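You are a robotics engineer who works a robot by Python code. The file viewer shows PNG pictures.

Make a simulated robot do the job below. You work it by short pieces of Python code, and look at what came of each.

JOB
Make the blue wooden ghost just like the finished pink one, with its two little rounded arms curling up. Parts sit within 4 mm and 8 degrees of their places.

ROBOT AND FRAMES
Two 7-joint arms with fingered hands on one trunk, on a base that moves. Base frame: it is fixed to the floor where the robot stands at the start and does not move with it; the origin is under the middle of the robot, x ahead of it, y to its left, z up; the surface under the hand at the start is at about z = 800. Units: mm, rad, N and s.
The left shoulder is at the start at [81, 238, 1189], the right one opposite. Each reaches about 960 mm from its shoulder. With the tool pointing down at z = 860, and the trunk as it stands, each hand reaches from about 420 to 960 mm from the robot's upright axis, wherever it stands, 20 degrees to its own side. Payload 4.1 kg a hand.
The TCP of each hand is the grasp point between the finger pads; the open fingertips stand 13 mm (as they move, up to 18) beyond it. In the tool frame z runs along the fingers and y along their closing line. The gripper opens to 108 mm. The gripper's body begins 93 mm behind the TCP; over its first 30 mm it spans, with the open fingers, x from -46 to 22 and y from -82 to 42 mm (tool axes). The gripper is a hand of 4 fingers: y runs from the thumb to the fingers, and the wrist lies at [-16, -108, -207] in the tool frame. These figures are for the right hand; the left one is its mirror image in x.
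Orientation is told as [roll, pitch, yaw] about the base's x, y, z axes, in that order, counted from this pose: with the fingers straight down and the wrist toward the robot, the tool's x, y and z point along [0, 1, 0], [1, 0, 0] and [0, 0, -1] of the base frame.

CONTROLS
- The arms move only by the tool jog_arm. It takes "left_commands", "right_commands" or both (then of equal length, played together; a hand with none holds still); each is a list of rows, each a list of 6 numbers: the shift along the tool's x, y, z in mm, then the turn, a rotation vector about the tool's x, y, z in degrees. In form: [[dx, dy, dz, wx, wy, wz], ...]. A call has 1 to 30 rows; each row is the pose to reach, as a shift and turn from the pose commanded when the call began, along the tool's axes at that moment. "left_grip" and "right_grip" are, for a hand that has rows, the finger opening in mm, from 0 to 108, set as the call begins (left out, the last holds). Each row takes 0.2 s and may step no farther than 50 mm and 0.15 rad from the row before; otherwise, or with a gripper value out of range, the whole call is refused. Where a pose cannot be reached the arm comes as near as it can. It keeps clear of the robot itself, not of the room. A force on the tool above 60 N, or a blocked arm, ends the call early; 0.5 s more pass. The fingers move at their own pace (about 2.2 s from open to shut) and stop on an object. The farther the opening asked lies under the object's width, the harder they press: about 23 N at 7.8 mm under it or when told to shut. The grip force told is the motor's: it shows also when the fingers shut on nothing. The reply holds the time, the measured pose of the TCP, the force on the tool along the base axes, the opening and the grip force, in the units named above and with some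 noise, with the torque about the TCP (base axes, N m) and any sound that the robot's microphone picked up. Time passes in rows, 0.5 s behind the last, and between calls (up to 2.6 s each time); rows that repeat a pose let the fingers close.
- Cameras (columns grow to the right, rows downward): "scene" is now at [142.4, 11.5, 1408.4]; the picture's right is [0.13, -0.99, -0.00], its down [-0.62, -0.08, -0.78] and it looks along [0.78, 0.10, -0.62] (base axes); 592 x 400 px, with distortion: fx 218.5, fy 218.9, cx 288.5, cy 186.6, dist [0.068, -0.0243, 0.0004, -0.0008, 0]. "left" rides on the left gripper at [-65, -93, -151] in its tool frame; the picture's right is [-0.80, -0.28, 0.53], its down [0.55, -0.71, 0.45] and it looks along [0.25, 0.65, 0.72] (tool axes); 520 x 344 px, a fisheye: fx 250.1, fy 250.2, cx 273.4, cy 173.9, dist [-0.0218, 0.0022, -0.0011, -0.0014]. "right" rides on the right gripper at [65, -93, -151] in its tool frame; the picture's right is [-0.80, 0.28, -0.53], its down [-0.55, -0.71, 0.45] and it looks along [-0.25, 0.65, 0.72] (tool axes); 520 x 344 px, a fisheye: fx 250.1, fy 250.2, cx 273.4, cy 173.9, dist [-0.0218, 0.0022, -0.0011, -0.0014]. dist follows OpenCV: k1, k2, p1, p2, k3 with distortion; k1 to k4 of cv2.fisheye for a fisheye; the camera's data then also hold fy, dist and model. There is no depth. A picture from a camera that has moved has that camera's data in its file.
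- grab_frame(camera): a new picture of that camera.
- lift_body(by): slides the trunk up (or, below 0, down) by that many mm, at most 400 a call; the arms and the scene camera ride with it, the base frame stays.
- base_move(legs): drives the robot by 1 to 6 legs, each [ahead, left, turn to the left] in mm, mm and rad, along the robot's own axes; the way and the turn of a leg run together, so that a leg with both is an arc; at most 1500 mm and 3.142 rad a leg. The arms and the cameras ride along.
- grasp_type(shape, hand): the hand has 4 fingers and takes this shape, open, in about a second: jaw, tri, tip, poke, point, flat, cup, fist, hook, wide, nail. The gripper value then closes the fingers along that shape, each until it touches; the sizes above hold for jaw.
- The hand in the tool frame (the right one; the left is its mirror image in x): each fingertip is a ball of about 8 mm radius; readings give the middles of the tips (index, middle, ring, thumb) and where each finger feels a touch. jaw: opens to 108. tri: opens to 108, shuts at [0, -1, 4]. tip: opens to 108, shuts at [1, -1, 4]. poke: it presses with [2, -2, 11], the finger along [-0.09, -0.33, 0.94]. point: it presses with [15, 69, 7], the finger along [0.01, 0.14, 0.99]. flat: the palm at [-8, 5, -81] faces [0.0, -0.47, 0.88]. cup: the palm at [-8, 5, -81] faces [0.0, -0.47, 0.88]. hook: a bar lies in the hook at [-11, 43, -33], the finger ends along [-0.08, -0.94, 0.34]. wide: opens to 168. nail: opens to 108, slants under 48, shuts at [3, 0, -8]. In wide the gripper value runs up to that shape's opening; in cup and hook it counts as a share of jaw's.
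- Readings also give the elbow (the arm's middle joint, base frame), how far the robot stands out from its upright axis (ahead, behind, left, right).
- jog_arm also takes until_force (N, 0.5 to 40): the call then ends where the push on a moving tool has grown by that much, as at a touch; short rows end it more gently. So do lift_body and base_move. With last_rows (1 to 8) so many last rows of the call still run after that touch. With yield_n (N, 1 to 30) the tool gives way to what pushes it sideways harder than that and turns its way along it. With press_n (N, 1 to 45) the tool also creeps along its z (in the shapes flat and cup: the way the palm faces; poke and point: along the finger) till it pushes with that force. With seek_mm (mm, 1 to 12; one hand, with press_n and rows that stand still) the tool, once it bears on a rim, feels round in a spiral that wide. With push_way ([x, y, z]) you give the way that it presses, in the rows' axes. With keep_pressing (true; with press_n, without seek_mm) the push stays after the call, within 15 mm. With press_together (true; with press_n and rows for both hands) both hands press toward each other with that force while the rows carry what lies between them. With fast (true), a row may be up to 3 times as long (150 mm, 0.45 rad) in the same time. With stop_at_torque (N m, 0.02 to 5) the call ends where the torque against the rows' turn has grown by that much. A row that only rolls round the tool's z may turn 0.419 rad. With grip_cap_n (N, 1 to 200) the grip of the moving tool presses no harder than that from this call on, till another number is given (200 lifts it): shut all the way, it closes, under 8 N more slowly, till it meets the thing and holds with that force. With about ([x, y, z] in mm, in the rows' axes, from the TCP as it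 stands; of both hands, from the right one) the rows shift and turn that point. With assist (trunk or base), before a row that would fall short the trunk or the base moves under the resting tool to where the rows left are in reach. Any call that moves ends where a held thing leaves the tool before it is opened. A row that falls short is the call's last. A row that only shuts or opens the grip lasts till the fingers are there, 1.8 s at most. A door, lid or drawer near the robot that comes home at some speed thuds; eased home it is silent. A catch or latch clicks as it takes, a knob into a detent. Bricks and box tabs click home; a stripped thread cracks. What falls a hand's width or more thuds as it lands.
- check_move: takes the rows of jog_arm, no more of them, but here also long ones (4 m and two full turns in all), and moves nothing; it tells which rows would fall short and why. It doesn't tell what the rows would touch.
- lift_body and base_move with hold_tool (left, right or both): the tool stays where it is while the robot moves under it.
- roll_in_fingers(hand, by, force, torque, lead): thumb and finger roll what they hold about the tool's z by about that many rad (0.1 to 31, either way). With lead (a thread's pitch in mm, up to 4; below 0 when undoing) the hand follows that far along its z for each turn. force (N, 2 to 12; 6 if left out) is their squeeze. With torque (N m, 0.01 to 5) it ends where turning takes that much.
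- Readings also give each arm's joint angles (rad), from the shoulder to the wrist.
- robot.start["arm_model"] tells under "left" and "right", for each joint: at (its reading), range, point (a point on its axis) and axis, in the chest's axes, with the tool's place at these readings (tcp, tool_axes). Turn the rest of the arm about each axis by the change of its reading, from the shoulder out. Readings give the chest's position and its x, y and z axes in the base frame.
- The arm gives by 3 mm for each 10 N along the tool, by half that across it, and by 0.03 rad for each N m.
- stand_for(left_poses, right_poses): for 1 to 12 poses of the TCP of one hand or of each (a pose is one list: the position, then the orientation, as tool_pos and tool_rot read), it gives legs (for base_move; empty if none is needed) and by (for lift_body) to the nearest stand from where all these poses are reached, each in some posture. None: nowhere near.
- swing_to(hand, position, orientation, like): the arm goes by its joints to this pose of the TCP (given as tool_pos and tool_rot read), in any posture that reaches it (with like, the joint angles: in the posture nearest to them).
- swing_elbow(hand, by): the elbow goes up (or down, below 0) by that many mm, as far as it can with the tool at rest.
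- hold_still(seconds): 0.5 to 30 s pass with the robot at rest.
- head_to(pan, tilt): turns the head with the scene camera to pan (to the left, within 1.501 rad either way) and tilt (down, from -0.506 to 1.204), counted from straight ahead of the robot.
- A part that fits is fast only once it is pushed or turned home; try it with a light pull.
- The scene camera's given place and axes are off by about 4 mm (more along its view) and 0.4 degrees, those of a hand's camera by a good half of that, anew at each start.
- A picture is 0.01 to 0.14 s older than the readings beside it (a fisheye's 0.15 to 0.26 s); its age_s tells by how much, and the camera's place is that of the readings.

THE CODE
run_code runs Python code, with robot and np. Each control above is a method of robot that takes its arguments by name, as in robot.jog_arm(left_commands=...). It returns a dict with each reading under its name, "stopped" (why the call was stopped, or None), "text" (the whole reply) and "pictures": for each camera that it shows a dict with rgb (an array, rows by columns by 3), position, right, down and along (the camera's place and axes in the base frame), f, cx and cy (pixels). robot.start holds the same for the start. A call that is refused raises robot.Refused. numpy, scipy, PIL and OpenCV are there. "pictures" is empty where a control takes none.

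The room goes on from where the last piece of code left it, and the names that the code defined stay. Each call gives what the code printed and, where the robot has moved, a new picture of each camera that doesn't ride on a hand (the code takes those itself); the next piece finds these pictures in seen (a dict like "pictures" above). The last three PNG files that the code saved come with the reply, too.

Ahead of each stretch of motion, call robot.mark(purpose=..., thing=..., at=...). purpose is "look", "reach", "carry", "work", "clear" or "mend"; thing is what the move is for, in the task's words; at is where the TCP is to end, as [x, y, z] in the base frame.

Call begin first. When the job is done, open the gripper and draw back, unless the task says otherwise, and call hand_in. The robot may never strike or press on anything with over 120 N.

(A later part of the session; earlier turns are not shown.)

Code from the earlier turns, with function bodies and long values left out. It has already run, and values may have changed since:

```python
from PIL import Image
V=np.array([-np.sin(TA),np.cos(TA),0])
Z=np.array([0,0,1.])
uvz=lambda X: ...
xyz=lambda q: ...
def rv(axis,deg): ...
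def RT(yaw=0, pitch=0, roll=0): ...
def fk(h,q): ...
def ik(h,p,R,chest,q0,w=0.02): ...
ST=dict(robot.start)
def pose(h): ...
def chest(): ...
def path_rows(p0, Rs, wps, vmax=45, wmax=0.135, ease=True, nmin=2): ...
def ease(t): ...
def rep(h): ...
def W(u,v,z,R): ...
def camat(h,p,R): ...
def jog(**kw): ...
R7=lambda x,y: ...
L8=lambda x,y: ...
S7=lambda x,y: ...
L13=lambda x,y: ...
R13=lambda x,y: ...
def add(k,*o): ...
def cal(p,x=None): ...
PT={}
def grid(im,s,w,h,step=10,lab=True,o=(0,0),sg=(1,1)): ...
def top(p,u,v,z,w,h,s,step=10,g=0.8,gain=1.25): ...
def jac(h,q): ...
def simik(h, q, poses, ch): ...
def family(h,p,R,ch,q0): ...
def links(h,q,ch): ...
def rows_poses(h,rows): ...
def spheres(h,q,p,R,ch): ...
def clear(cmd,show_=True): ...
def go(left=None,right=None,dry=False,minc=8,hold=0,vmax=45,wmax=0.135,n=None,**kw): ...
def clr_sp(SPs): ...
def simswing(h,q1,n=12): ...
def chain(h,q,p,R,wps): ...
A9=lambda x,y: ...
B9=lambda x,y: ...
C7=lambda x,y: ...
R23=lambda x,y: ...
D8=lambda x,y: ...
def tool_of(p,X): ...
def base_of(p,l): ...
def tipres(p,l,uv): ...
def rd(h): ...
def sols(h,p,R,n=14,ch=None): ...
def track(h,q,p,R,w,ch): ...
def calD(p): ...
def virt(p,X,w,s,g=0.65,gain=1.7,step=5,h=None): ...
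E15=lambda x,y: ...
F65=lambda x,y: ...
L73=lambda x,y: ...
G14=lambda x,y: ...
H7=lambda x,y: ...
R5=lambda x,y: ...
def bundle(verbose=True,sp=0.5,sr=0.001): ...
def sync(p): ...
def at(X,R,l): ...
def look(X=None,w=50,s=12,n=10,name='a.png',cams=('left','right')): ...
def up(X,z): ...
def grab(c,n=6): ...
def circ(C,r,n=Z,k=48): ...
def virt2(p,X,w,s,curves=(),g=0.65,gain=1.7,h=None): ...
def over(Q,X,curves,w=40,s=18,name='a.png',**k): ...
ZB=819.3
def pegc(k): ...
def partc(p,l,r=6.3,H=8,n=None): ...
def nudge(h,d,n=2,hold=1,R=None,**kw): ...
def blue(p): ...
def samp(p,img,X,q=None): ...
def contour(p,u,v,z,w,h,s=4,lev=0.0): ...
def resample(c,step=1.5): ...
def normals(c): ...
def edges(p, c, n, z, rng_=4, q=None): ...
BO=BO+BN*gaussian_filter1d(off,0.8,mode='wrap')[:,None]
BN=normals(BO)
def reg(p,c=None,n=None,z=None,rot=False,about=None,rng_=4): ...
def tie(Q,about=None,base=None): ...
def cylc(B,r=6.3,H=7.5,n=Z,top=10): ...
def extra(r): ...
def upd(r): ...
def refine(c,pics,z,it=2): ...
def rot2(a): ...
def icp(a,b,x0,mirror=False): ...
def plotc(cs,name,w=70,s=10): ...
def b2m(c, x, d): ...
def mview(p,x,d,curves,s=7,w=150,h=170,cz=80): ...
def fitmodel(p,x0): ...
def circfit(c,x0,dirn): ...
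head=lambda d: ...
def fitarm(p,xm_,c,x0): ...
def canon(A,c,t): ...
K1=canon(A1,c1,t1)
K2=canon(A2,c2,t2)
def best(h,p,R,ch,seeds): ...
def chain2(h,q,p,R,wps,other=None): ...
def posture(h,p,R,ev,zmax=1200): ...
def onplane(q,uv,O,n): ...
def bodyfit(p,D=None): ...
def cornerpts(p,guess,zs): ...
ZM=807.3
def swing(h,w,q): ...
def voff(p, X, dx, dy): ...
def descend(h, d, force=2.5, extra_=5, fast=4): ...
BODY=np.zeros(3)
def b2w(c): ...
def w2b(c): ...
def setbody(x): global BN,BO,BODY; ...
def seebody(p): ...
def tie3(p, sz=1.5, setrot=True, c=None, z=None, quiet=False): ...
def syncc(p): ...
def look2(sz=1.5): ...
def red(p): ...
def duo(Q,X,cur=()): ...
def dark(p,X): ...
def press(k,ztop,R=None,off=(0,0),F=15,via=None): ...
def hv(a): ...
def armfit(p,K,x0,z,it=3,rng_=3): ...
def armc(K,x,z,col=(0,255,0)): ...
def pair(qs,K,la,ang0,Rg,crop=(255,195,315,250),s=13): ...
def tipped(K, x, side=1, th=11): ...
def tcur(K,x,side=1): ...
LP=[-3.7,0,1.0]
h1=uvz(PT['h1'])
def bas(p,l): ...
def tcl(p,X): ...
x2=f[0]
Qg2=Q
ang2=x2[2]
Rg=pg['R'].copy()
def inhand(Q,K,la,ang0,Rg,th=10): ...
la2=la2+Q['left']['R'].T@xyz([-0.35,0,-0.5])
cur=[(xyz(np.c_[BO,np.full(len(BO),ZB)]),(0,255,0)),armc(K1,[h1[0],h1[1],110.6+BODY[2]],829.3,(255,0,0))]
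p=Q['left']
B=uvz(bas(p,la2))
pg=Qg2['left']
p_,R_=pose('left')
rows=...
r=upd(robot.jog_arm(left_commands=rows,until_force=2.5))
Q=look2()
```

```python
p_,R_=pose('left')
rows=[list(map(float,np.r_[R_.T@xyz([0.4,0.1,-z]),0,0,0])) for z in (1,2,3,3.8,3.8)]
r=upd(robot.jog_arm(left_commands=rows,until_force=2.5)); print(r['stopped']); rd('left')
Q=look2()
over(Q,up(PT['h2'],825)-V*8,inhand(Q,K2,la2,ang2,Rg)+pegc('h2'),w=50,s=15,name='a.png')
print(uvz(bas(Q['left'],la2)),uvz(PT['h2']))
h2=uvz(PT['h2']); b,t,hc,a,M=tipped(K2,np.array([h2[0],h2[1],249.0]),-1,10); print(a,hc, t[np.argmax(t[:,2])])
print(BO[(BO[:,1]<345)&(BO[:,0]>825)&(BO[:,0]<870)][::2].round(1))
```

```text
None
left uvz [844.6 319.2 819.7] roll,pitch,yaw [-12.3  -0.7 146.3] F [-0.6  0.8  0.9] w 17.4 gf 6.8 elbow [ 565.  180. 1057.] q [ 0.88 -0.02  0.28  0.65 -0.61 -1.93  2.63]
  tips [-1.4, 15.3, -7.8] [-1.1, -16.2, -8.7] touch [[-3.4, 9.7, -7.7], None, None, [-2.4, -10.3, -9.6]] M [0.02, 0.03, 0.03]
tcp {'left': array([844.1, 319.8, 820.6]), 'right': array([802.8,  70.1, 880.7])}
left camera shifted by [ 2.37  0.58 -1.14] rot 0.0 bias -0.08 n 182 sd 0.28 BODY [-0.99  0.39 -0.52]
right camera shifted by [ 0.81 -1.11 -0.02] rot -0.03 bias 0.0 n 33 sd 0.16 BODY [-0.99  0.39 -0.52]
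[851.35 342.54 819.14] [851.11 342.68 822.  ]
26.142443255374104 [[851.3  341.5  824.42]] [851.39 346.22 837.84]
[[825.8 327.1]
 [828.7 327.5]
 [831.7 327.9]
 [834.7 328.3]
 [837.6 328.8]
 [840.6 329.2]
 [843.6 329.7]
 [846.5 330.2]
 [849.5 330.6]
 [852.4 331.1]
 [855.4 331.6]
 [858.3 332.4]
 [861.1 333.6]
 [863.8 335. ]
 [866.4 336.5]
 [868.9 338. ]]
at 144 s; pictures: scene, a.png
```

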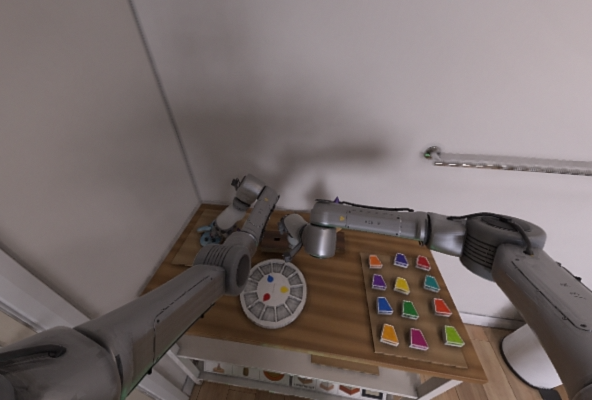

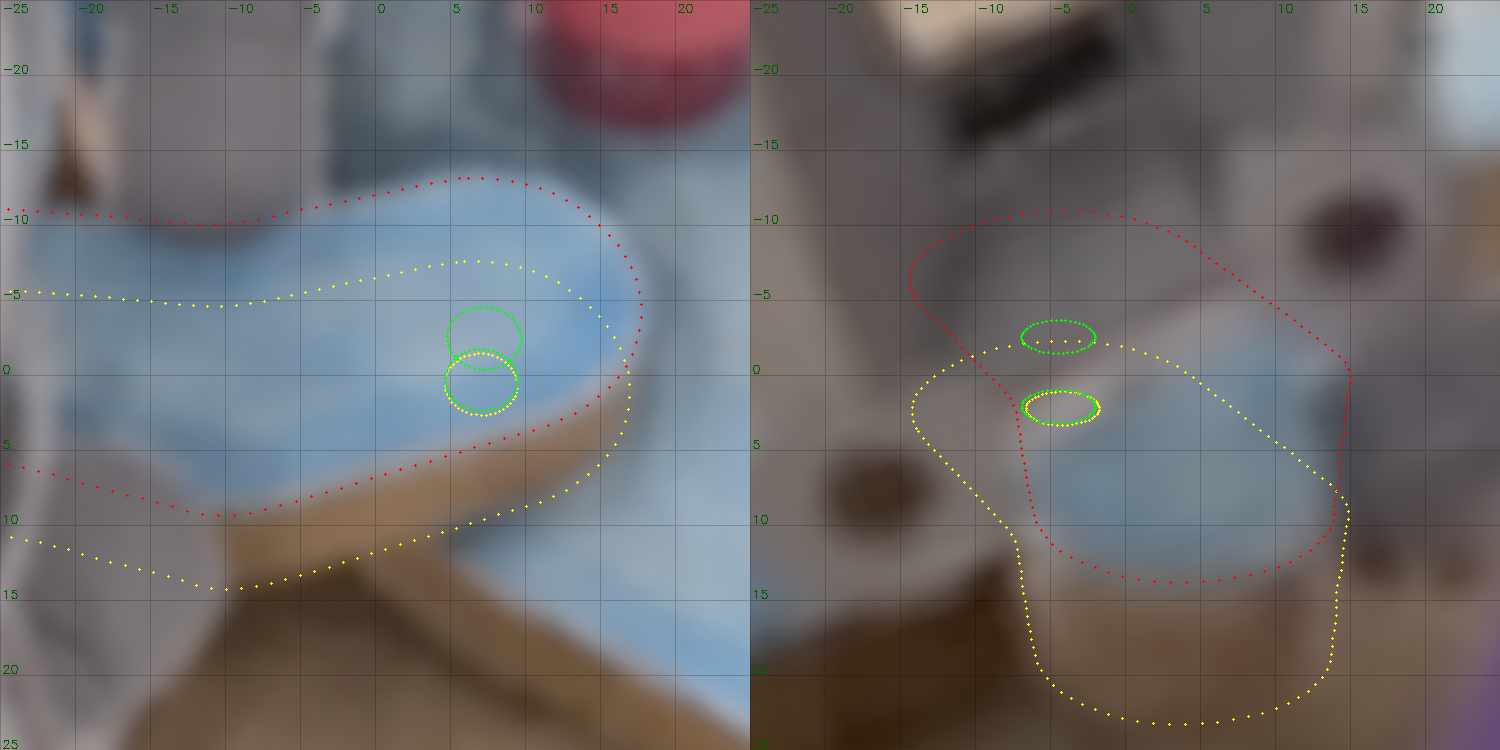

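```python
Rp=RT(9,0,0); wp2=at(xyz([850.3,332.0,841.5]),Rp,LP)
robot.mark(purpose='clear',thing='second arm',at=up(pose('left')[0],845).tolist())
p_,R_=pose('left')
rows=[list(map(float,np.r_[R_.T@(Z*z),0,0,0])) for z in (0.2,0.4,0.8,2.5,8,16,23)]
r=jog(left_commands=rows,left_grip=28); rd('left')
Q=look2()
over(Q,up(PT['h2'],825)-V*8,tcur(K2,[h2[0],h2[1],249],-1)+pegc('h2'),w=70,s=10,name='a.png')
p_,R_=pose('left'); q_=np.array(ST['left_joint angles'])
WP=[W(848,328,850,RT(80,0,-6)),(up(wp2[0],847),RT(15)),wp2]
_=chain2('left',q_,p_,R_,[('turn',WP)])
```

```text
left uvz [844.3 320.9 843.1] roll,pitch,yaw [-12.3  -0.7 146.3] F [ 0.5 -0.5 -0.5] w 27.0 gf 0.1 elbow [ 559.  181. 1053.] q [ 0.88 -0.03  0.28  0.72 -0.63 -1.99  2.59]
  tips [-0.9, 21.9, -6.1] [0.2, -22.0, -8.7] touch None M [0.03, 0.01, 0.01]
tcp {'left': array([843.5, 320.2, 842.2]), 'right': array([802.9,  70.2, 880.7])}
left camera shifted by [ 2.44 -0.33 -1.56] rot -0.0 bias -0.05 n 201 sd 0.26 BODY [-1.03  0.46 -0.69]
right camera shifted by [ 0.86 -0.98 -0.06] rot 0.18 bias 0.01 n 53 sd 0.43 BODY [-1.03  0.46 -0.69]
tilt 26.1 hole [[851.3 341.5 824.4]]
turn err 0.0 0.0 [ 0.36  0.37 -0.16  1.62  0.17 -1.31  0.44] [415. 353. 955.] {} (65, 'fore', 'cam', 2)
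at 146 s; pictures: scene, a.png
```

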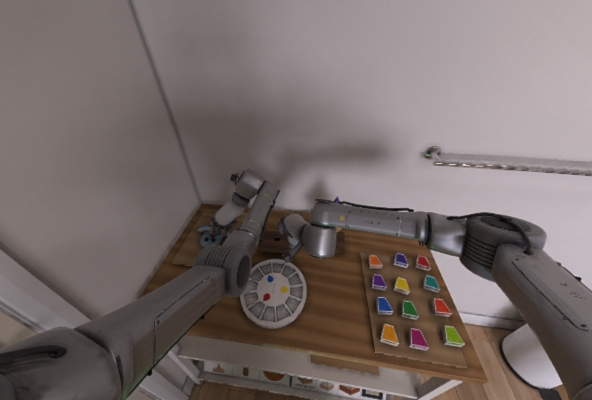

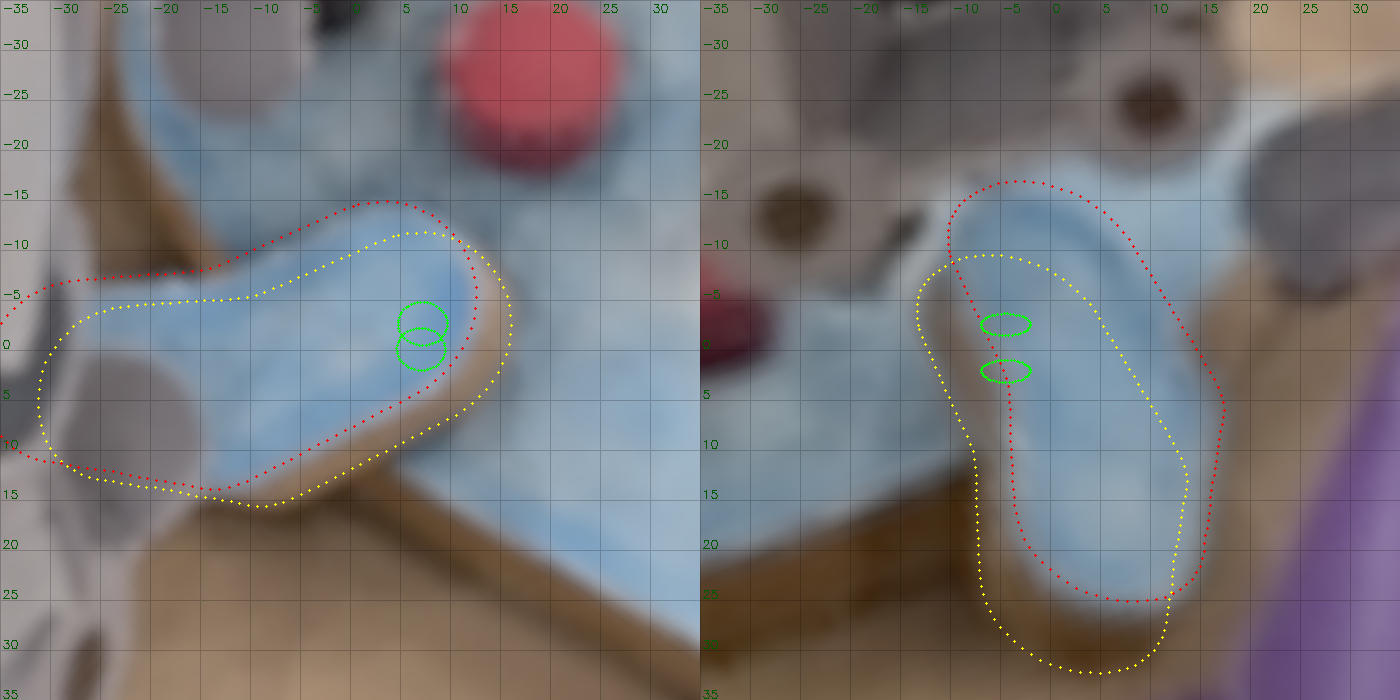

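```python
robot.mark(purpose='reach',thing='second arm',at=wp2[0].tolist())
WP=[(up(p_,850),rv(Z,-12)@R_),W(848,328,853,RT(80,0,-6)),(up(wp2[0],849),RT(15)),wp2]
go(left=WP,left_grip=0,grip_cap_n=10,hold=2)
Q=look2(); print(uvz(bas(Q['left'],LP)))
over(Q,up(PT['h2'],825)-V*8,tcur(K2,[h2[0],h2[1],249],-1)+pegc('h2'),w=70,s=10,name='a.png')
```

```text
left 25 rows {'lwall': (78, 'elbow', 24), 'bwall': (66, 'cam', 0), 'table': (79, 'fing', 0), 'lever': (58, 'elbow', 24), 'model': (169, 'wrist', 4)} maxerr 0.0 0.0 q [ 0.36  0.37 -0.16  1.62  0.17 -1.31  0.44] elbow [415. 352. 955.]
arms (np.float64(62.766622964391814), 'fore', 'cam', 3)
left uvz [846.9 334.1 843.8] roll,pitch,yaw [-0.2 -0.3  9.5] F [-0.3  0.5  1.6] w 0.2 gf 10.0 elbow [410. 382. 967.] q [ 0.35  0.46 -0.26  1.66  0.22 -1.29  0.56]
  tips [[-3.6, 6.1, -7.6], [9.5, -3.3, -63.3], [26.7, -4.4, -70.9], [-2.8, -4.5, -9.0]]
tcp {'left': array([848.3, 336.5, 844.1]), 'right': array([803. ,  70.6, 880. ])}
left camera shifted by [0.19 0.28 0.19] rot -0.0 bias -0.02 n 149 sd 0.44 BODY [-1.07  0.52 -0.84]
right camera shifted by [ 1.65 -0.39  0.12] rot 1.02 bias -0.02 n 66 sd 0.67 BODY [-1.07  0.52 -0.84]
[849.1  333.12 843.28]
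tilt 26.2 hole [[851.3 341.5 824.5]]
at 153 s; pictures: scene, a.png
```

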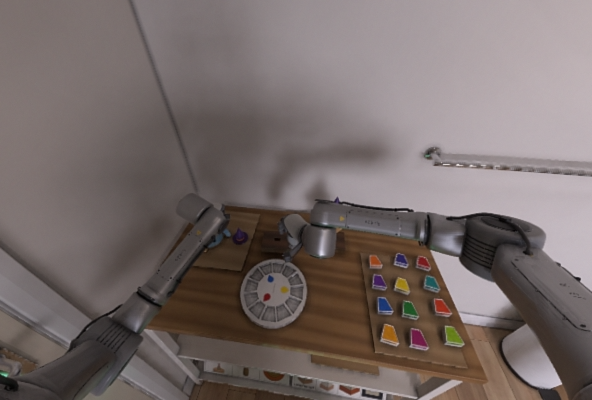

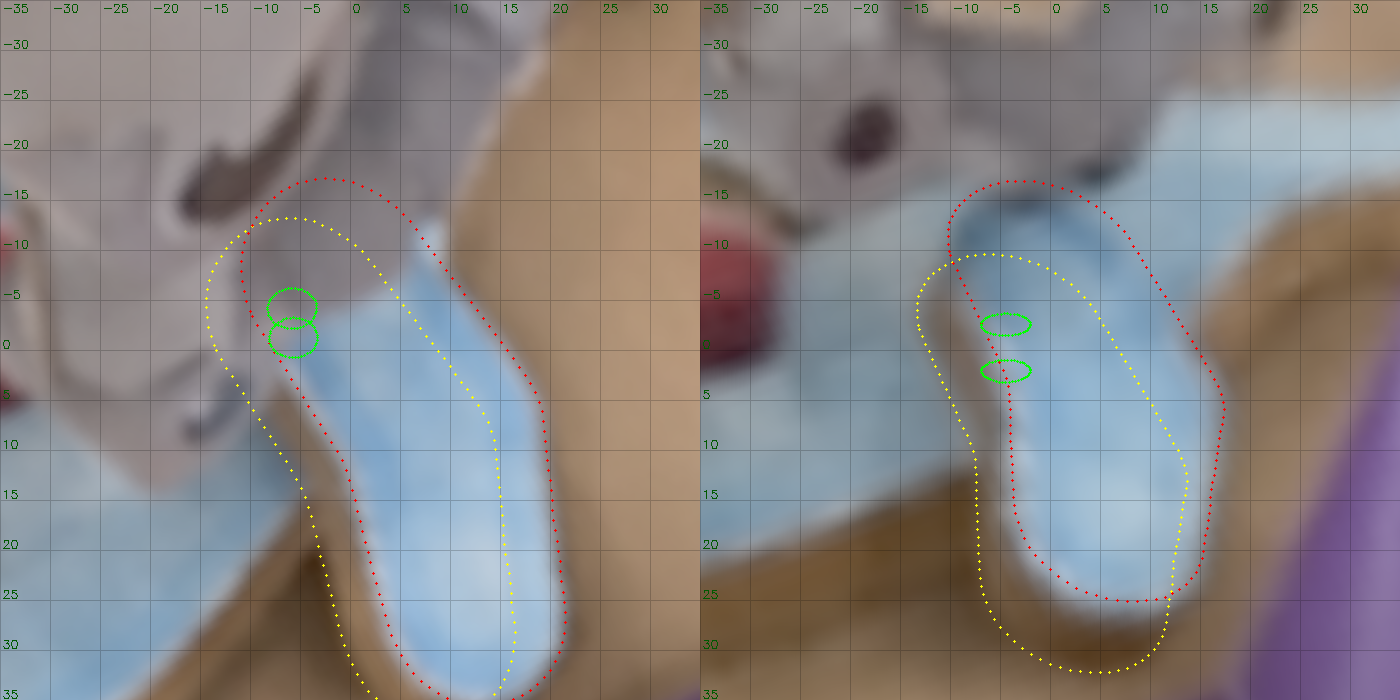

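```python
X0=uvz(bas(Q['left'],LP)); p_,R_=pose('left'); h2=uvz(PT['h2']); inw=np.array([-0.156,0.988])
pts=[[*(h2[:2]+inw*o+[-0.5,0]),z] for o,z in [(-8.8,840),(-7.6,837.3),(-6.1,835.7),(-4.7,834.3),(-3.4,833),(-2.2,831.8),(-1.2,830.7),(-0.5,829.7),(-0.3,828.7),(-0.3,827.7)]]
robot.mark(purpose='work',thing='second arm',at=at(xyz(pts[-2]),R_,LP)[0].tolist())
rows=[list(map(float,np.r_[R_.T@xyz(np.array(a)-X0),0,0,0])) for a in pts]
r=upd(robot.jog_arm(left_commands=rows,until_force=2.5)); print(r['stopped']); rd('left')
Q=look2(); print(uvz(bas(Q['left'],LP)))
h2=uvz(PT['h2'])
over(Q,up(PT['h2'],825)-V*12,[armc(K2,[h2[0],h2[1],249.4+BODY[2]],829.3,(255,0,0)),armc(K2,[h2[0],h2[1],249.4+BODY[2]],819.3,(255,255,0))],w=70,s=10,name='a.png')
for c in Q: print(armfit(Q[c],K2,[h2[0],h2[1],249],829.3))
```

```text
HEARD snap
stopped in row 10 (left hand): the force on the tool changed by as much as was asked; the commanded pose now lies on the row's line, as far along as the tool got
left uvz [849.1 344.4 830.5] roll,pitch,yaw [-0.2 -0.2  9.5] F [-0.6 -0.2  1.3] w 0.2 gf 10.1 elbow [407. 383. 968.] q [ 0.34  0.46 -0.26  1.62  0.23 -1.25  0.54]
  tips [-3.6, 6.1, -7.6] [-2.8, -4.5, -9.0] touch None M [-0.04, -0.01, -0.01]
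tcp {'left': array([848.8, 345.9, 830.2]), 'right': array([802.8,  70.6, 880.1])}
left camera shifted by [2.15 0.63 0.36] rot 0.0 bias -0.11 n 167 sd 0.36 BODY [-1.03  0.45 -0.68]
right camera shifted by [ 1.71 -0.93  0.16] rot 0.94 bias -0.03 n 66 sd 0.82 BODY [-1.03  0.45 -0.68]
[851.58 342.84 829.61]
(array([851.45, 342.76, 250.76]), 72, 0.34, np.float64(-0.06))
(array([852.2 , 343.8 , 250.71]), 32, 0.31, np.float64(0.0))
at 155 s; pictures: scene, a.png
```

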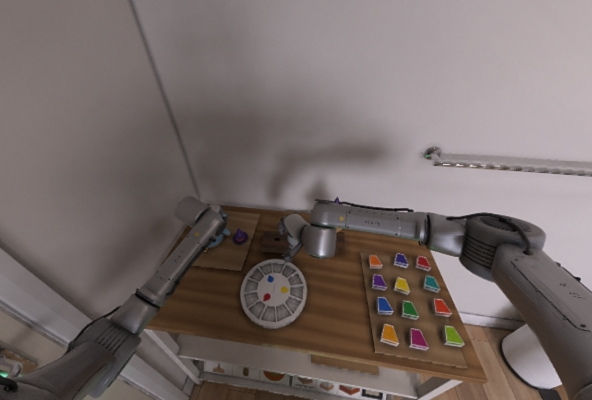

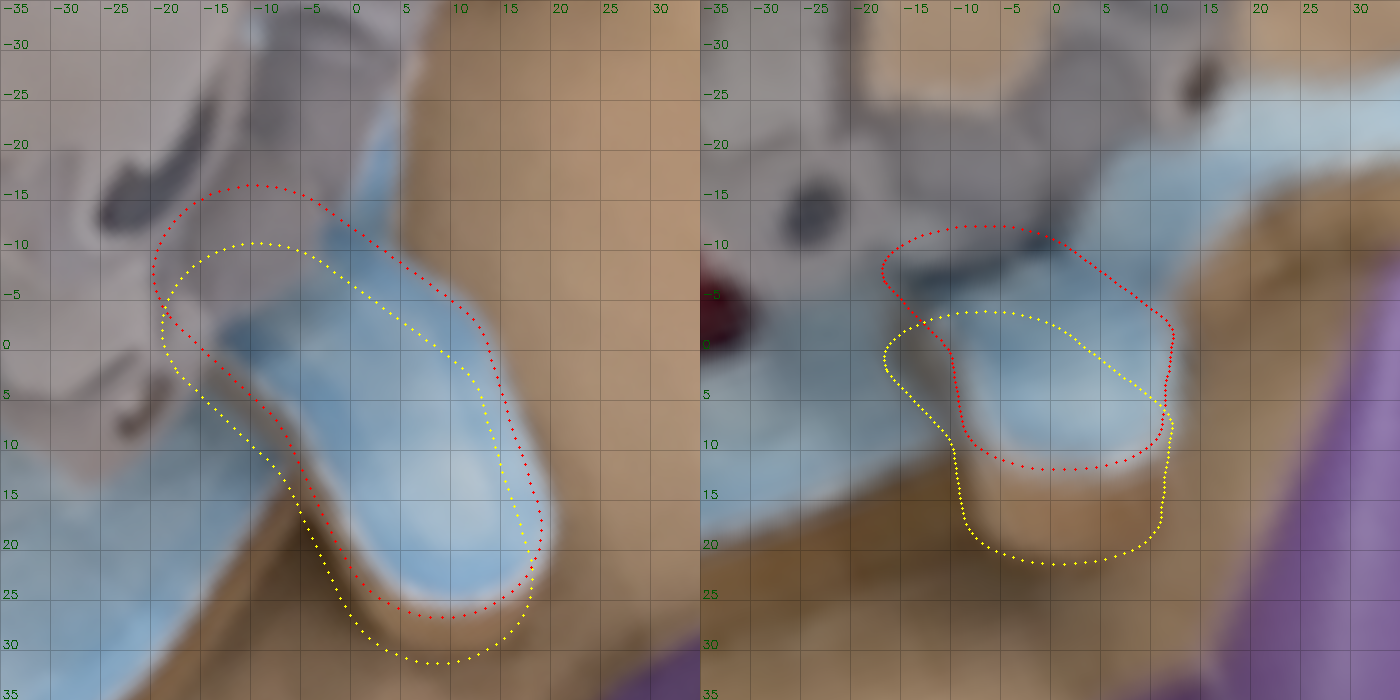

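```python
ch=chest(); LC=np.array([0,0,4.])
def far(h):
    return [('x',np.array([0,0,5000.]),1)]
def bodychain(r0,r1):
    G=at(xyz([813,366,816]),RT(90,0,r0),LC)
    return G,[('lift',[at(xyz([816,366,860]),RT(90,0,r0),LC),at(xyz([820,366,950]),RT(90,0,r0*.5+r1*.5),LC),at(xyz([820,360,1000]),RT(90,0,r1),LC)]),
      ('carry',[at(xyz([826,250,1020]),RT(92,0,r1),LC),at(xyz([832,116,985]),RT(93.5,0,r1),LC)]),('ins',[at(xyz([832,116,938]),RT(93.5,0,r1),LC)])]
for h,r0,r1 in(('right',-45,5),('left',-45,22)):
    G,C=bodychain(r0,r1); S=sols(h,*G,n=25); seen_=[]
    for q in S:
        key=(np.sign(q[5]),round(q[4]/1.5),round(q[6]/1.5))
        if key in seen_: continue
        seen_.append(key); F=family(h,*G,ch,q)
        print(h,'family',len(F))
        for qq in F[::max(1,len(F)//4)]:
            print('  start',qq.round(2),links(h,qq,ch)[0].round(),{k:v[:2] for k,v in clr_sp([spheres(h,qq,*G,ch)]).items() if v[0]<40})
            
print(ST['right_joint angles'])
```

```text
left family 26
  start [ 0.21  0.57 -0.32  1.77  2.84  1.43 -0.87] [356. 423. 968.] {'lwall': (7, 'elbow'), 'table': (23, 'fing'), 'lever': (-16, 'elbow')}
  start [ 0.13  0.34 -0.07  1.8   2.7   1.31 -1.14] [326. 352. 926.] {'table': (23, 'fing')}
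  start [ 0.1   0.08  0.18  1.81  2.6   1.15 -1.4 ] [315. 265. 905.] {'table': (23, 'fing')}
  start [ 0.14 -0.16  0.43  1.82  2.55  0.97 -1.67] [323. 179. 908.] {'table': (23, 'fing')}
  start [ 0.24 -0.36  0.7   1.83  2.56  0.8  -1.93] [347. 108. 931.] {'table': (23, 'fing')}
left family 35
  start [ 0.43  0.82 -1.08  1.69 -0.15 -1.51  2.98] [ 411.  478. 1036.] {'lwall': (-48, 'elbow'), 'table': (23, 'fing'), 'lever': (-43, 'elbow')}
  start [ 0.23  0.59 -0.69  1.63 -0.38 -1.43  2.66] [359. 421. 967.] {'lwall': (9, 'elbow'), 'table': (23, 'fing'), 'lever': (-13, 'elbow')}
  start [ 0.13  0.29 -0.33  1.59 -0.61 -1.27  2.34] [327. 328. 918.] {'table': (23, 'fing')}
  start [ 0.13 -0.03  0.02  1.55 -0.81 -1.05  2.04] [325. 217. 905.] {'table': (23, 'fing')}
  start [ 0.24 -0.32  0.41  1.54 -0.96 -0.81  1.76] [352. 116. 929.] {'table': (23, 'fing')}
left family 20
  start [ 1.53  0.54 -2.54  1.57 -2.41  1.13  0.73] [ 641.  307. 1284.] {'table': (23, 'fing')}
  start [ 1.43  0.7  -2.3   1.59 -2.53  1.25  0.55] [ 620.  369. 1268.] {'table': (23, 'fing')}
  start [ 1.29  0.83 -2.04  1.62 -2.65  1.35  0.37] [ 592.  419. 1241.] {'lwall': (27, 'elbow'), 'table': (23, 'fing')}
  start [ 1.12  0.91 -1.77  1.65 -2.76  1.43  0.19] [ 559.  457. 1208.] {'lwall': (-11, 'elbow'), 'table': (23, 'fing')}
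left family 35
  start [ 0.44  0.82 -1.09  1.69 -0.14 -1.51  2.99] [ 413.  479. 1039.] {'lwall': (-49, 'elbow'), 'table': (23, 'fing'), 'lever': (-40, 'elbow')}
  start [ 0.24  0.6  -0.7   1.64 -0.37 -1.44  2.67] [361. 424. 969.] {'lwall': (6, 'elbow'), 'table': (23, 'fing'), 'lever': (-17, 'elbow')}
  start [ 0.13  0.3  -0.34  1.59 -0.6  -1.28  2.35] [328. 332. 920.] {'table': (23, 'fing')}
  start [ 0.13 -0.02  0.01  1.55 -0.8  -1.06  2.05] [325. 221. 905.] {'table': (23, 'fing')}
  start [ 0.23 -0.31  0.4   1.54 -0.96 -0.82  1.77] [351. 120. 928.] {'table': (23, 'fing')}
left family 36
  start [ 0.44  0.83 -1.09  1.69 -0.14 -1.51  3.  ] [ 414.  480. 1040.] {'lwall': (-50, 'elbow'), 'table': (23, 'fing'), 'lever': (-39, 'elbow')}
  start [ 0.22  0.57 -0.66  1.63 -0.39 -1.42  2.63] [356. 415. 962.] {'lwall': (15, 'elbow'), 'table': (23, 'fing'), 'lever': (-6, 'elbow')}
  start [ 0.12  0.23 -0.26  1.58 -0.65 -1.23  2.27] [324. 306. 913.] {'table': (23, 'fing')}
  start [ 0.15 -0.13  0.15  1.55 -0.86 -0.97  1.94] [331. 182. 909.] {'table': (23, 'fing')}
left family 20
  start [ 1.41  0.75 -2.56  1.81  0.44 -1.29 -2.26] [ 610.  392. 1264.] {'table': (23, 'fing')}
  start [ 1.25  0.87 -2.3   1.8   0.35 -1.39 -2.46] [ 577.  439. 1231.] {'lwall': (7, 'elbow'), 'table': (23, 'fing')}
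  start [ 1.07  0.94 -2.03  1.78  0.25 -1.45 -2.64] [ 542.  472. 1193.] {'lwall': (-26, 'elbow'), 'table': (23, 'fing')}
  start [ 0.88  0.96 -1.76  1.76  0.15 -1.5  -2.83] [ 505.  491. 1151.] {'lwall': (-45, 'elbow'), 'table': (23, 'fing')}
[1.141, 0.524, -1.367, 1.635, -2.786, 0.826, -1.962]
at 155 s; pictures: none, as the robot has not moved
```

```python
p_,R_=pose('left'); q_=np.array(ST['left_joint angles'])
FAR=[('x',np.array([0,0,5000.]),1)]
for r0,r1 in((-45,22),(-45,10),(-45,0),(-35,22)):
    print('---',r0,r1)
    G,C=bodychain(r0,r1)
    _=chain2('left',q_,p_,R_,[('go',[(up(p_,850),R_),W(825,360,880,RT(50,0,-25)),(up(G[0],850),G[1]),G])]+C,other=FAR)
print('=== right, lower trunk')
_chest=chest
for dz,du,dv in((-100,0,0),(-60,40,40),(0,50,50)):
    ch2=(ch[0]+xyz([du,dv,dz]),ch[1]); G,C=bodychain(-45,5); S=sols('right',*G,n=20,ch=ch2); seen_=[]
    chest=lambda:ch2
    for q in S:
        key=(np.sign(q[5]),np.sign(q[4]),abs(q[2])>1.8)
        if key in seen_: continue
        seen_.append(key); print(dz,du,dv,'start',q.round(2),links('right',q,ch2)[0].round()); chain2('right',q,*G,C,other=FAR)
    chest=_chest
```

```text
--- -45 22
go err 0.0 0.0 [ 0.14 -0.1   0.11  1.55 -0.85 -1.    1.97] [329. 192. 908.] {'table': (23, 'fing'), 'lever': (21, 'elbow')} (3755, 'upper', 'x', 1)
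lift err 0.0 0.0 [ 0.99 -0.04  0.53  1.   -1.12 -2.01  1.  ] [ 583.  171. 1086.] {'table': (23, 'fing')} (3721, 'upper', 'x', 16)
carry err 0.0 0.0 [ 1.31 -0.39  1.01  0.61 -1.46 -2.01  1.51] [ 572.   32. 1168.] {} (3694, 'upper', 'x', 10)
ins err 0.0 0.0 [ 1.27 -0.37  1.03  0.52 -1.44 -1.94  1.6 ] [ 573.   42. 1156.] {} (3694, 'upper', 'x', 0)
--- -45 10
go err 0.0 0.0 [ 0.14 -0.1   0.11  1.55 -0.85 -1.    1.97] [329. 192. 908.] {'table': (23, 'fing'), 'lever': (21, 'elbow')} (3755, 'upper', 'x', 1)
lift err 0.0 0.0 [ 0.87 -0.04  0.38  1.25 -0.97 -2.01  1.07] [ 558.  181. 1050.] {'table': (23, 'fing')} (3731, 'upper', 'x', 14)
carry err 11.6 0.3 [ 1.11 -0.4   0.56  0.86 -1.19 -2.01  1.54] [ 547.   36. 1117.] {} (3710, 'upper', 'x', 10)
ins err 11.6 0.3 [ 1.01 -0.4   0.46  0.86 -1.11 -1.99  1.6 ] [ 533.   41. 1091.] {} (3710, 'upper', 'x', 0)
--- -45 0
go err 0.0 0.0 [ 0.14 -0.1   0.11  1.55 -0.85 -1.    1.97] [329. 192. 908.] {'table': (23, 'fing'), 'lever': (21, 'elbow')} (3755, 'upper', 'x', 1)
lift err 0.0 0.0 [ 0.76 -0.    0.24  1.43 -0.83 -2.    1.18] [ 535.  198. 1021.] {'table': (23, 'fing')} (3739, 'upper', 'x', 12)
carry err 6.9 0.5 [ 0.93 -0.4   0.28  1.1  -1.07 -2.01  1.58] [ 518.   43. 1071.] {} (3723, 'upper', 'x', 9)
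ins err 6.9 0.5 [ 0.86 -0.4   0.24  1.06 -1.03 -1.96  1.66] [ 506.   47. 1054.] {} (3723, 'upper', 'x', 0)
--- -35 22
go err 0.0 0.0 [ 0.21 -0.04  0.06  1.54 -0.75 -1.23  1.85] [355. 210. 913.] {'table': (35, 'fing'), 'lever': (21, 'elbow')} (3755, 'upper', 'x', 1)
lift err 0.0 0.0 [ 0.99 -0.04  0.53  1.   -1.12 -2.01  1.  ] [ 583.  171. 1086.] {'table': (35, 'fing')} (3721, 'upper', 'x', 14)
carry err 0.0 0.0 [ 1.31 -0.39  1.01  0.61 -1.46 -2.01  1.51] [ 572.   32. 1168.] {} (3694, 'upper', 'x', 10)
ins err 0.0 0.0 [ 1.27 -0.37  1.03  0.52 -1.44 -1.94  1.6 ] [ 573.   42. 1156.] {} (3694, 'upper', 'x', 0)
=== right, lower trunk
-100 0 0 start [ 1.14 -0.31 -0.83  0.71 -2.76  0.64  2.51] [ 546.  -49. 1022.]
lift err 217.1 119.3 [ 1.22  0.04  0.69  0.03 -2.86  1.1   1.36] [ 626. -202. 1071.] {'table': (37, 'fing'), 'model': (-52, 'fore')} (3752, 'upper', 'x', 12)
carry err 774.4 61.0 [-0.94  2.57  0.93  2.2  -2.86 -0.24 -1.69] [ 451. -470. 1406.] {} (3530, 'elbow', 'x', 0)
ins err 602.7 77.6 [ 1.97  0.22 -2.56  1.13  0.61  0.83  1.39] [ 625. -156. 1312.] {} (3278, 'wrist', 'x', 0)
-100 0 0 start [ 1.01 -0.37 -1.09  0.83  0.13 -0.69 -0.25] [510. -38. 983.]
lift err 85.9 7.2 [ 1.77 -0.34 -1.07  0.23  1.98 -1.21 -0.74] [ 547.   20. 1202.] {'table': (37, 'fing')} (3725, 'elbow', 'x', 11)
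carry err 1018.5 147.9 [ 2.97  2.57 -2.57  2.51  2.37 -0.54 -0.78] [ 233. -596. 1090.] {} (3472, 'elbow', 'x', 8)
ins err 859.7 165.1 [-1.15  2.57  2.57  2.51  2.86  2.01 -2.61] [ 449. -477. 1401.] {} (3521, 'wrist', 'x', 1)
-60 40 40 start [ 1.04 -0.15 -1.47  1.11  0.1  -0.73  0.18] [ 590.  -67. 1017.]
lift err 0.0 0.0 [ 1.55 -0.16 -0.94  0.78  1.53 -1.16 -0.43] [ 638.  -15. 1194.] {'table': (37, 'fing')} (3732, 'upper', 'x', 13)
carry err 0.0 0.0 [ 1.22  0.43 -0.9   1.53  1.58 -1.29 -0.4 ] [ 670. -261. 1132.] {} (3732, 'upper', 'x', 0)
ins err 0.0 0.0 [ 1.16  0.4  -0.94  1.5   1.54 -1.24 -0.45] [ 663. -259. 1107.] {} (3757, 'upper', 'x', 0)
-60 40 40 start [ 0.68 -0.37 -0.95  1.05 -0.09 -0.77 -0.47] [490. -23. 949.]
lift err 0.0 0.0 [ 1.43 -0.38 -0.29  0.69  0.88 -1.41 -0.57] [ 598.   31. 1154.] {'table': (37, 'fing')} (3743, 'upper', 'x', 13)
carry err 0.0 0.0 [ 0.96 -0.09 -0.19  1.47  0.91 -1.93 -0.62] [ 607. -113. 1016.] {} (3743, 'upper', 'x', 0)
ins err 0.0 0.0 [ 0.89 -0.09 -0.23  1.44  0.88 -1.86 -0.68] [ 593. -118.  996.] {'model': (26, 'fore')} (3785, 'upper', 'x', 0)
-60 40 40 start [ 1.04 -0.16 -1.05  1.02 -2.83  0.72  2.76] [ 595.  -65. 1026.]
lift err 0.0 0.0 [ 1.58 -0.28 -0.45  0.17 -1.87  1.22  2.16] [ 618.   19. 1206.] {'table': (37, 'fing')} (3728, 'upper', 'x', 13)
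carry err 0.0 0.0 [ 1.09  0.23 -0.51  1.09 -1.83  1.56  2.31] [ 654. -209. 1075.] {} (3728, 'upper', 'x', 0)
ins err 0.0 0.0 [ 1.03  0.21 -0.54  1.06 -1.85  1.5   2.25] [ 643. -210. 1052.] {'model': (35, 'fore')} (3772, 'upper', 'x', 0)
0 50 50 start [ 0.6  -0.37 -0.97  0.94 -0.18 -0.63 -0.43] [481. -17. 994.]
lift err 0.0 0.0 [ 1.26 -0.39 -0.36  0.79  0.82 -1.39 -0.59] [ 599.   29. 1164.] {'table': (37, 'fing')} (3699, 'upper', 'x', 13)
carry err 0.0 0.0 [ 0.84 -0.07 -0.26  1.49  0.89 -1.86 -0.68] [ 595. -119. 1042.] {} (3699, 'upper', 'x', 0)
ins err 0.0 0.0 [ 0.79 -0.07 -0.29  1.44  0.86 -1.78 -0.75] [ 582. -124. 1026.] {'model': (34, 'fore')} (3736, 'upper', 'x', 0)
0 50 50 start [ 1.25 -0.16 -1.96  1.    0.02 -0.58  0.85] [ 624.  -40. 1129.]
lift err 0.0 0.0 [ 1.66 -0.08 -1.47  0.85  2.07 -0.83 -0.49] [ 659.  -19. 1287.] {'table': (37, 'fing')} (3643, 'elbow', 'x', 8)
carry err 0.0 0.0 [ 1.55  0.55 -1.58  1.53  2.08 -0.73 -0.58] [ 694. -257. 1315.] {} (3657, 'upper', 'x', 4)
ins err 0.0 0.0 [ 1.49  0.51 -1.6   1.49  2.05 -0.69 -0.62] [ 695. -249. 1285.] {} (3663, 'upper', 'x', 0)
at 155 s; pictures: none, as the robot has not moved
```

```python
print(robot.start['stands out'])
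ch=chest(); DV=90; ch2=(ch[0]+V*DV,ch[1])
def bodychain2():
    G=at(xyz([813,366,816]),RT(90,0,-45),LC); A=lambda u,v,z,y,r:at(xyz([u,v,z]),RT(y,0,r),LC)
    return G,[('lift',[A(815,366,860,90,-45),A(822,364,940,90,-38),A(818,350,990,90,-25)]),
      ('carry',[A(815,250,1015,92,-8),A(830,130,1000,93.5,5),A(832,116,975,93.5,5)]),('ins',[A(832,116,938,93.5,5)])]
G,C=bodychain2(); S=[q for q in sols('right',*G,n=25,ch=ch2) if q[5]<0 and abs(q[4])<1.5]
F=family('right',*G,ch2,S[0]); chest=lambda:ch2
for q in F[::3]:
    print('start',q.round(2),links('right',q,ch2)[0].round()); chain2('right',q,*G,C,other=FAR)
chest=_chest
```

```text
[702.0, 289.0, 445.0, 521.0]
start [ 1.6  -0.25 -2.56  0.91 -0.22 -0.39  1.89] [ 585.   47. 1223.]
lift err 0.0 0.0 [ 1.89  0.07 -2.23  1.14 -0.21  0.09  1.92] [ 619.  -15. 1367.] {'table': (37, 'fing')} (3614, 'elbow', 'x', 8)
carry err 0.0 0.0 [ 1.64  0.49 -2.12  1.1  -0.14  0.78  1.64] [ 647. -194. 1327.] {} (3611, 'elbow', 'x', 1)
ins err 0.0 0.0 [ 1.58  0.46 -2.12  1.05 -0.13  0.77  1.6 ] [ 648. -189. 1299.] {} (3651, 'upper', 'x', 0)
start [ 1.54 -0.2  -2.45  0.92 -0.18 -0.4   1.69] [ 591.   30. 1210.]
lift err 0.0 0.0 [ 1.9   0.07 -2.25  1.18 -0.02  0.05  1.74] [ 618.  -13. 1371.] {'table': (37, 'fing')} (3610, 'elbow', 'x', 8)
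carry err 0.0 0.0 [ 1.7   0.47 -2.23  1.14  0.03  0.76  1.54] [ 647. -183. 1344.] {} (3599, 'elbow', 'x', 3)
ins err 0.0 0.0 [ 1.63  0.44 -2.23  1.09  0.03  0.74  1.51] [ 649. -179. 1315.] {} (3646, 'elbow', 'x', 0)
start [ 1.48 -0.16 -2.34  0.93 -0.14 -0.41  1.5 ] [ 596.   14. 1195.]
lift err 0.0 0.0 [ 1.91  0.07 -2.26  1.23  0.17  0.01  1.56] [ 618.  -13. 1373.] {'table': (37, 'fing')} (3608, 'elbow', 'x', 8)
carry err 0.0 0.0 [ 1.75  0.44 -2.35  1.18  0.21  0.74  1.43] [ 645. -168. 1361.] {} (3586, 'elbow', 'x', 4)
ins err 0.0 0.0 [ 1.69  0.41 -2.35  1.13  0.22  0.72  1.4 ] [ 649. -165. 1332.] {} (3629, 'elbow', 'x', 0)
start [ 1.42 -0.13 -2.23  0.95 -0.1  -0.42  1.31] [ 597.   -1. 1178.]
lift err 0.0 0.0 [ 1.91  0.07 -2.24  1.27  0.37 -0.03  1.35] [ 618.  -14. 1374.] {'table': (37, 'fing')} (3607, 'elbow', 'x', 8)
carry err 0.0 0.0 [ 1.81  0.4  -2.47  1.22  0.41  0.74  1.31] [ 643. -149. 1378.] {} (3572, 'elbow', 'x', 4)
ins err 0.0 0.0 [ 1.74  0.37 -2.47  1.17  0.42  0.72  1.28] [ 647. -146. 1348.] {} (3611, 'elbow', 'x', 0)
start [ 1.35 -0.1  -2.11  0.96 -0.07 -0.44  1.12] [ 596.  -15. 1159.]
lift err 0.0 0.0 [ 1.9   0.08 -2.2   1.31  0.58 -0.08  1.12] [ 620.  -17. 1372.] {'table': (37, 'fing')} (3609, 'elbow', 'x', 8)
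carry err 0.0 0.0 [ 1.86  0.36 -2.57  1.25  0.58  0.75  1.21] [ 640. -130. 1390.] {} (3555, 'elbow', 'x', 5)
ins err 0.0 0.0 [ 1.79  0.33 -2.56  1.2   0.58  0.73  1.18] [ 645. -128. 1360.] {} (3598, 'elbow', 'x', 0)
start [ 1.28 -0.08 -1.99  0.96 -0.04 -0.46  0.93] [ 591.  -26. 1139.]
lift err 0.0 0.0 [ 1.86  0.1  -2.12  1.35  0.79 -0.16  0.85] [ 624.  -26. 1365.] {'table': (37, 'fing')} (3617, 'elbow', 'x', 8)
carry err 0.0 0.0 [ 1.86  0.36 -2.57  1.25  0.58  0.75  1.21] [ 640. -130. 1390.] {} (3537, 'elbow', 'x', 5)
ins err 0.0 0.0 [ 1.79  0.33 -2.56  1.2   0.58  0.73  1.18] [ 645. -128. 1360.] {} (3598, 'elbow', 'x', 0)
start [ 1.2  -0.07 -1.87  0.97 -0.01 -0.48  0.74] [ 584.  -35. 1118.]
lift err 0.0 0.0 [ 1.78  0.13 -1.98  1.38  0.95 -0.29  0.56] [ 632.  -43. 1343.] {'table': (37, 'fing')} (3640, 'elbow', 'x', 8)
carry err 0.0 0.0 [ 1.86  0.36 -2.57  1.25  0.58  0.75  1.21] [ 640. -130. 1390.] {} (3530, 'elbow', 'x', 3)
ins err 0.0 0.0 [ 1.79  0.33 -2.56  1.2   0.58  0.73  1.18] [ 645. -128. 1360.] {} (3598, 'elbow', 'x', 0)
start [ 1.12 -0.07 -1.74  0.98  0.01 -0.5   0.55] [ 573.  -42. 1096.]
lift err 0.0 0.0 [ 1.65  0.16 -1.77  1.39  1.01 -0.47  0.31] [ 640.  -65. 1301.] {'table': (37, 'fing')} (3656, 'upper', 'x', 8)
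carry err 0.0 0.0 [ 1.48  0.55 -1.48  1.33  2.13 -0.88 -0.78] [ 643. -223. 1287.] {} (3632, 'elbow', 'x', 3)
ins err 0.0 0.0 [ 1.43  0.51 -1.49  1.29  2.11 -0.86 -0.81] [ 643. -216. 1263.] {} (3664, 'upper', 'x', 0)
start [ 1.04 -0.08 -1.61  0.98  0.02 -0.52  0.37] [ 560.  -45. 1074.]
lift err 0.0 0.0 [ 1.5   0.16 -1.55  1.38  0.98 -0.65  0.12] [ 640.  -79. 1251.] {'table': (37, 'fing')} (3671, 'upper', 'x', 8)
carry err 0.0 0.0 [ 1.38  0.54 -1.33  1.35  1.96 -0.98 -0.71] [ 639. -231. 1254.] {} (3661, 'upper', 'x', 3)
ins err 0.0 0.0 [ 1.33  0.51 -1.34  1.3   1.94 -0.95 -0.75] [ 637. -225. 1232.] {} (3673, 'upper', 'x', 0)
start [ 0.96 -0.1  -1.48  0.98  0.02 -0.54  0.18] [ 543.  -44. 1054.]
lift err 0.0 0.0 [ 1.36  0.12 -1.35  1.37  0.91 -0.81 -0.03] [ 630.  -81. 1201.] {'table': (37, 'fing')} (3685, 'upper', 'x', 8)
carry err 0.0 0.0 [ 1.26  0.51 -1.13  1.36  1.78 -1.11 -0.65] [ 631. -233. 1212.] {} (3678, 'upper', 'x', 3)
ins err 0.0 0.0 [ 1.22  0.48 -1.15  1.31  1.76 -1.08 -0.7 ] [ 628. -227. 1192.] {} (3685, 'upper', 'x', 0)
start [ 0.88 -0.13 -1.35  0.97  0.02 -0.56  0.  ] [ 525.  -39. 1035.]
lift err 0.0 0.0 [ 1.23  0.06 -1.17  1.35  0.83 -0.95 -0.18] [ 613.  -73. 1155.] {'table': (37, 'fing')} (3698, 'upper', 'x', 8)
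carry err 0.0 0.0 [ 1.14  0.44 -0.92  1.36  1.6  -1.26 -0.63] [ 620. -223. 1167.] {} (3693, 'upper', 'x', 3)
ins err 0.0 0.0 [ 1.11  0.41 -0.94  1.32  1.58 -1.23 -0.68] [ 615. -217. 1150.] {} (3698, 'upper', 'x', 0)
start [ 0.81 -0.17 -1.21  0.97  0.01 -0.57 -0.17] [ 504.  -31. 1019.]
lift err 0.0 0.0 [ 1.12 -0.02 -0.99  1.33  0.73 -1.07 -0.32] [ 591.  -56. 1118.] {'table': (37, 'fing')} (3708, 'upper', 'x', 8)
carry err 0.0 0.0 [ 1.04  0.33 -0.71  1.35  1.42 -1.43 -0.64] [ 606. -199. 1125.] {} (3705, 'upper', 'x', 3)
ins err 0.0 0.0 [ 1.01  0.31 -0.73  1.31  1.4  -1.39 -0.7 ] [ 599. -195. 1110.] {} (3709, 'upper', 'x', 0)
start [ 0.73 -0.22 -1.07  0.96 -0.01 -0.59 -0.35] [ 483.  -18. 1007.]
lift err 0.0 0.0 [ 1.03 -0.12 -0.83  1.31  0.62 -1.17 -0.45] [ 565.  -32. 1089.] {'table': (37, 'fing')} (3715, 'upper', 'x', 8)
carry err 0.0 0.0 [ 0.97  0.21 -0.5   1.34  1.24 -1.6  -0.69] [ 591. -165. 1093.] {} (3713, 'upper', 'x', 7)
ins err 0.0 0.0 [ 0.94  0.19 -0.52  1.29  1.21 -1.55 -0.74] [ 583. -162. 1080.] {} (3717, 'upper', 'x', 0)
start [ 0.67 -0.28 -0.94  0.95 -0.03 -0.6  -0.52] [462.  -3. 999.]
lift err 0.0 0.0 [ 0.96 -0.23 -0.68  1.28  0.5  -1.24 -0.59] [ 539.   -4. 1071.] {'table': (37, 'fing')} (3720, 'upper', 'x', 8)
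carry err 0.0 0.0 [ 0.93  0.07 -0.31  1.32  1.05 -1.74 -0.76] [ 577. -124. 1073.] {} (3718, 'upper', 'x', 7)
ins err 0.0 0.0 [ 0.9   0.07 -0.33  1.27  1.03 -1.68 -0.81] [ 569. -124. 1061.] {} (3722, 'upper', 'x', 0)
start [ 0.61 -0.35 -0.79  0.94 -0.06 -0.61 -0.69] [441.  15. 996.]
lift err 0.0 0.0 [ 0.91 -0.34 -0.53  1.25  0.37 -1.3  -0.72] [ 513.   25. 1063.] {'table': (37, 'fing')} (3722, 'upper', 'x', 8)
carry err 0.0 0.0 [ 0.92 -0.05 -0.13  1.29  0.86 -1.85 -0.85] [ 565.  -84. 1066.] {} (3719, 'upper', 'x', 7)
ins err 0.0 0.0 [ 0.88 -0.05 -0.16  1.24  0.84 -1.78 -0.9 ] [ 557.  -86. 1055.] {} (3723, 'upper', 'x', 0)
at 155 s; pictures: none, as the robot has not moved
```

```python
qG=F[30]; print(qG)
def sweep(h,q,p,R,wps,ch):
    out=[]
    for nme,w in wps:
        S_,f=path_rows(p,R,w); PP=[f(t) for t in np.linspace(0,1,int(S_*1.2)+3)]
        o=simik(h,q,PP,ch); q=o[-1][0]; p,R=PP[-1]; out+=[spheres(h,a[0],b[0],b[1],ch) for a,b in zip(o,PP)]
    return out,q
def swsp(h,q0,q1,ch,n=16):
    SP=[];tp=[]
    for t in np.linspace(0,1,n):
        q=q0+(q1-q0)*t; x,Rx,_,_=fk(h,q); p=ch[0]+ch[1]@x; R=ch[1]@Rx; SP.append(spheres(h,q,p,R,ch)+[('tcp',p,15),('tip',p+R@[0,60,0],15),('tip',p+R@[0,-60,0],15)]); tp.append(uvz(p).round())
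    return SP,np.array(tp)
PRE=at(xyz([785,360,868]),RT(90,0,-45),LC)
qPRE=simik('right',qG,[PRE]*3,ch2)[-1][0]; print(qPRE)
SW,tp=swsp('right',np.array(ST['right_joint angles']),qPRE,ch2); print(tp[::2].tolist()); print(clr_sp(SW))
SR,_=sweep('right',qPRE,*PRE,[('g',[G])]+C,ch2)
allR=[s for sp in SW+SR for s in sp]; RC=np.array([s[1] for s in allR]); RR=np.array([s[2] for s in allR])
res=[]
for u in (520,560,600,640):
  for v in (380,420,450):
    for z in (860,920,1000,1100,1200):
      for yaw,pitch in ((0,0),(25,0),(0,25),(25,25),(0,50),(25,50)):
        w=W(u,v,z,RT(yaw,pitch,0)); q,e,a=ik('left',*w,ch2,np.array([0.,0.05,0,2.0,0,-1.3,0.2]),w=0.05)
        if e>1 or a>1: continue
        sp=spheres('left',q,*w,ch2)+[('tcp',w[0],15)]; m=clr_sp([sp]); c1=min(x[0] for x in m.values())
        c2_=min((np.linalg.norm(RC-s[1],axis=1)-RR-s[2]).min() for s in sp)
        res.append((round(min(c1+10,c2_)),c1,round(c2_),u,v,z,yaw,pitch,q.round(2)))
res.sort(key=lambda x:-x[0])
for x in res[:20]: print(x)
```

```text
[ 0.88 -0.13 -1.35  0.97  0.02 -0.56  0.  ]
[ 0.9  -0.04 -1.34  1.26  0.06 -0.77 -0.  ]
[[801.0, 160.0, 882.0], [700.0, 252.0, 889.0], [638.0, 328.0, 950.0], [634.0, 379.0, 1028.0], [682.0, 401.0, 1080.0], [751.0, 400.0, 1078.0], [802.0, 385.0, 1018.0], [804.0, 368.0, 922.0]]
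{'lwall': (60, 'tip', 10), 'bwall': (169, 'tip', 0), 'table': (46, 'tip', 0), 'lever': (222, 'tip', 5), 'model': (116, 'hand', 0)}
(62, 52, 85, 560, 380, 1200, 0, 0, array([ 2.48, -0.15,  2.13,  2.48, -1.45, -1.34, -1.8 ]))
(58, 48, 76, 520, 420, 1000, 25, 50, array([-0.83, -0.23, -0.16,  2.48, -0.83, -0.24,  0.63]))
(56, 52, 56, 600, 380, 1200, 0, 0, array([ 1.8 , -0.36,  1.41,  2.4 , -1.28, -1.98, -1.51]))
(52, 42, 68, 520, 380, 860, 25, 25, array([-0.75, -0.37, -0.19,  2.37, -0.49, -0.6 ,  0.18]))
(52, 42, 107, 520, 420, 860, 25, 50, array([-0.81, -0.37, -0.04,  2.23,  0.09,  0.06, -0.3 ]))
(49, 42, 49, 520, 380, 860, 25, 0, array([-0.41, -0.15, -0.15,  2.47, -0.38, -1.47,  0.26]))
(45, 35, 88, 520, 420, 860, 25, 25, array([-0.68, -0.3 , -0.07,  2.39, -0.34, -0.66,  0.13]))
(45, 35, 64, 560, 420, 860, 25, 25, array([-0.55, -0.29, -0.04,  2.34, -0.39, -0.73,  0.18]))
(45, 56, 45, 560, 420, 1000, 25, 50, array([-0.67, -0.3 , -0.15,  2.48, -0.61, -0.35,  0.32]))
(44, 34, 81, 600, 450, 860, 25, 50, array([-0.51, -0.37,  0.13,  2.08, -0.27, -0.02,  0.05]))
(44, 34, 54, 640, 450, 860, 25, 50, array([-0.39, -0.37,  0.2 ,  1.97, -0.59, -0.01,  0.35]))
(43, 46, 43, 560, 420, 920, 25, 25, array([-0.51, -0.12, -0.15,  2.48, -0.48, -0.97,  0.33]))
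(41, 31, 41, 560, 420, 860, 25, 0, array([-0.26, -0.07, -0.01,  2.4 , -0.26, -1.53,  0.26]))
(38, 39, 38, 600, 420, 860, 25, 25, array([-0.43, -0.26, -0.02,  2.27, -0.44, -0.78,  0.22]))
(38, 28, 55, 600, 450, 920, 25, 50, array([-0.52, -0.37,  0.08,  2.27, -0.23, -0.21, -0.02]))
(37, 27, 46, 600, 450, 1000, 25, 50, array([-0.46, -0.32,  0.02,  2.48, -0.33, -0.48,  0.05]))
(36, 42, 36, 560, 380, 860, 25, 25, array([-0.61, -0.37, -0.15,  2.31, -0.53, -0.67,  0.21]))
(36, 26, 104, 560, 450, 860, 25, 50, array([-0.64, -0.35,  0.08,  2.16, -0.09,  0.  , -0.09]))
(36, 26, 80, 560, 450, 920, 25, 50, array([-0.65, -0.36,  0.04,  2.33, -0.16, -0.16, -0.05]))
(36, 26, 67, 560, 450, 1000, 25, 50, array([-0.63, -0.2 , -0.06,  2.48, -0.56, -0.39,  0.38]))
at 155 s; pictures: none, as the robot has not moved
```

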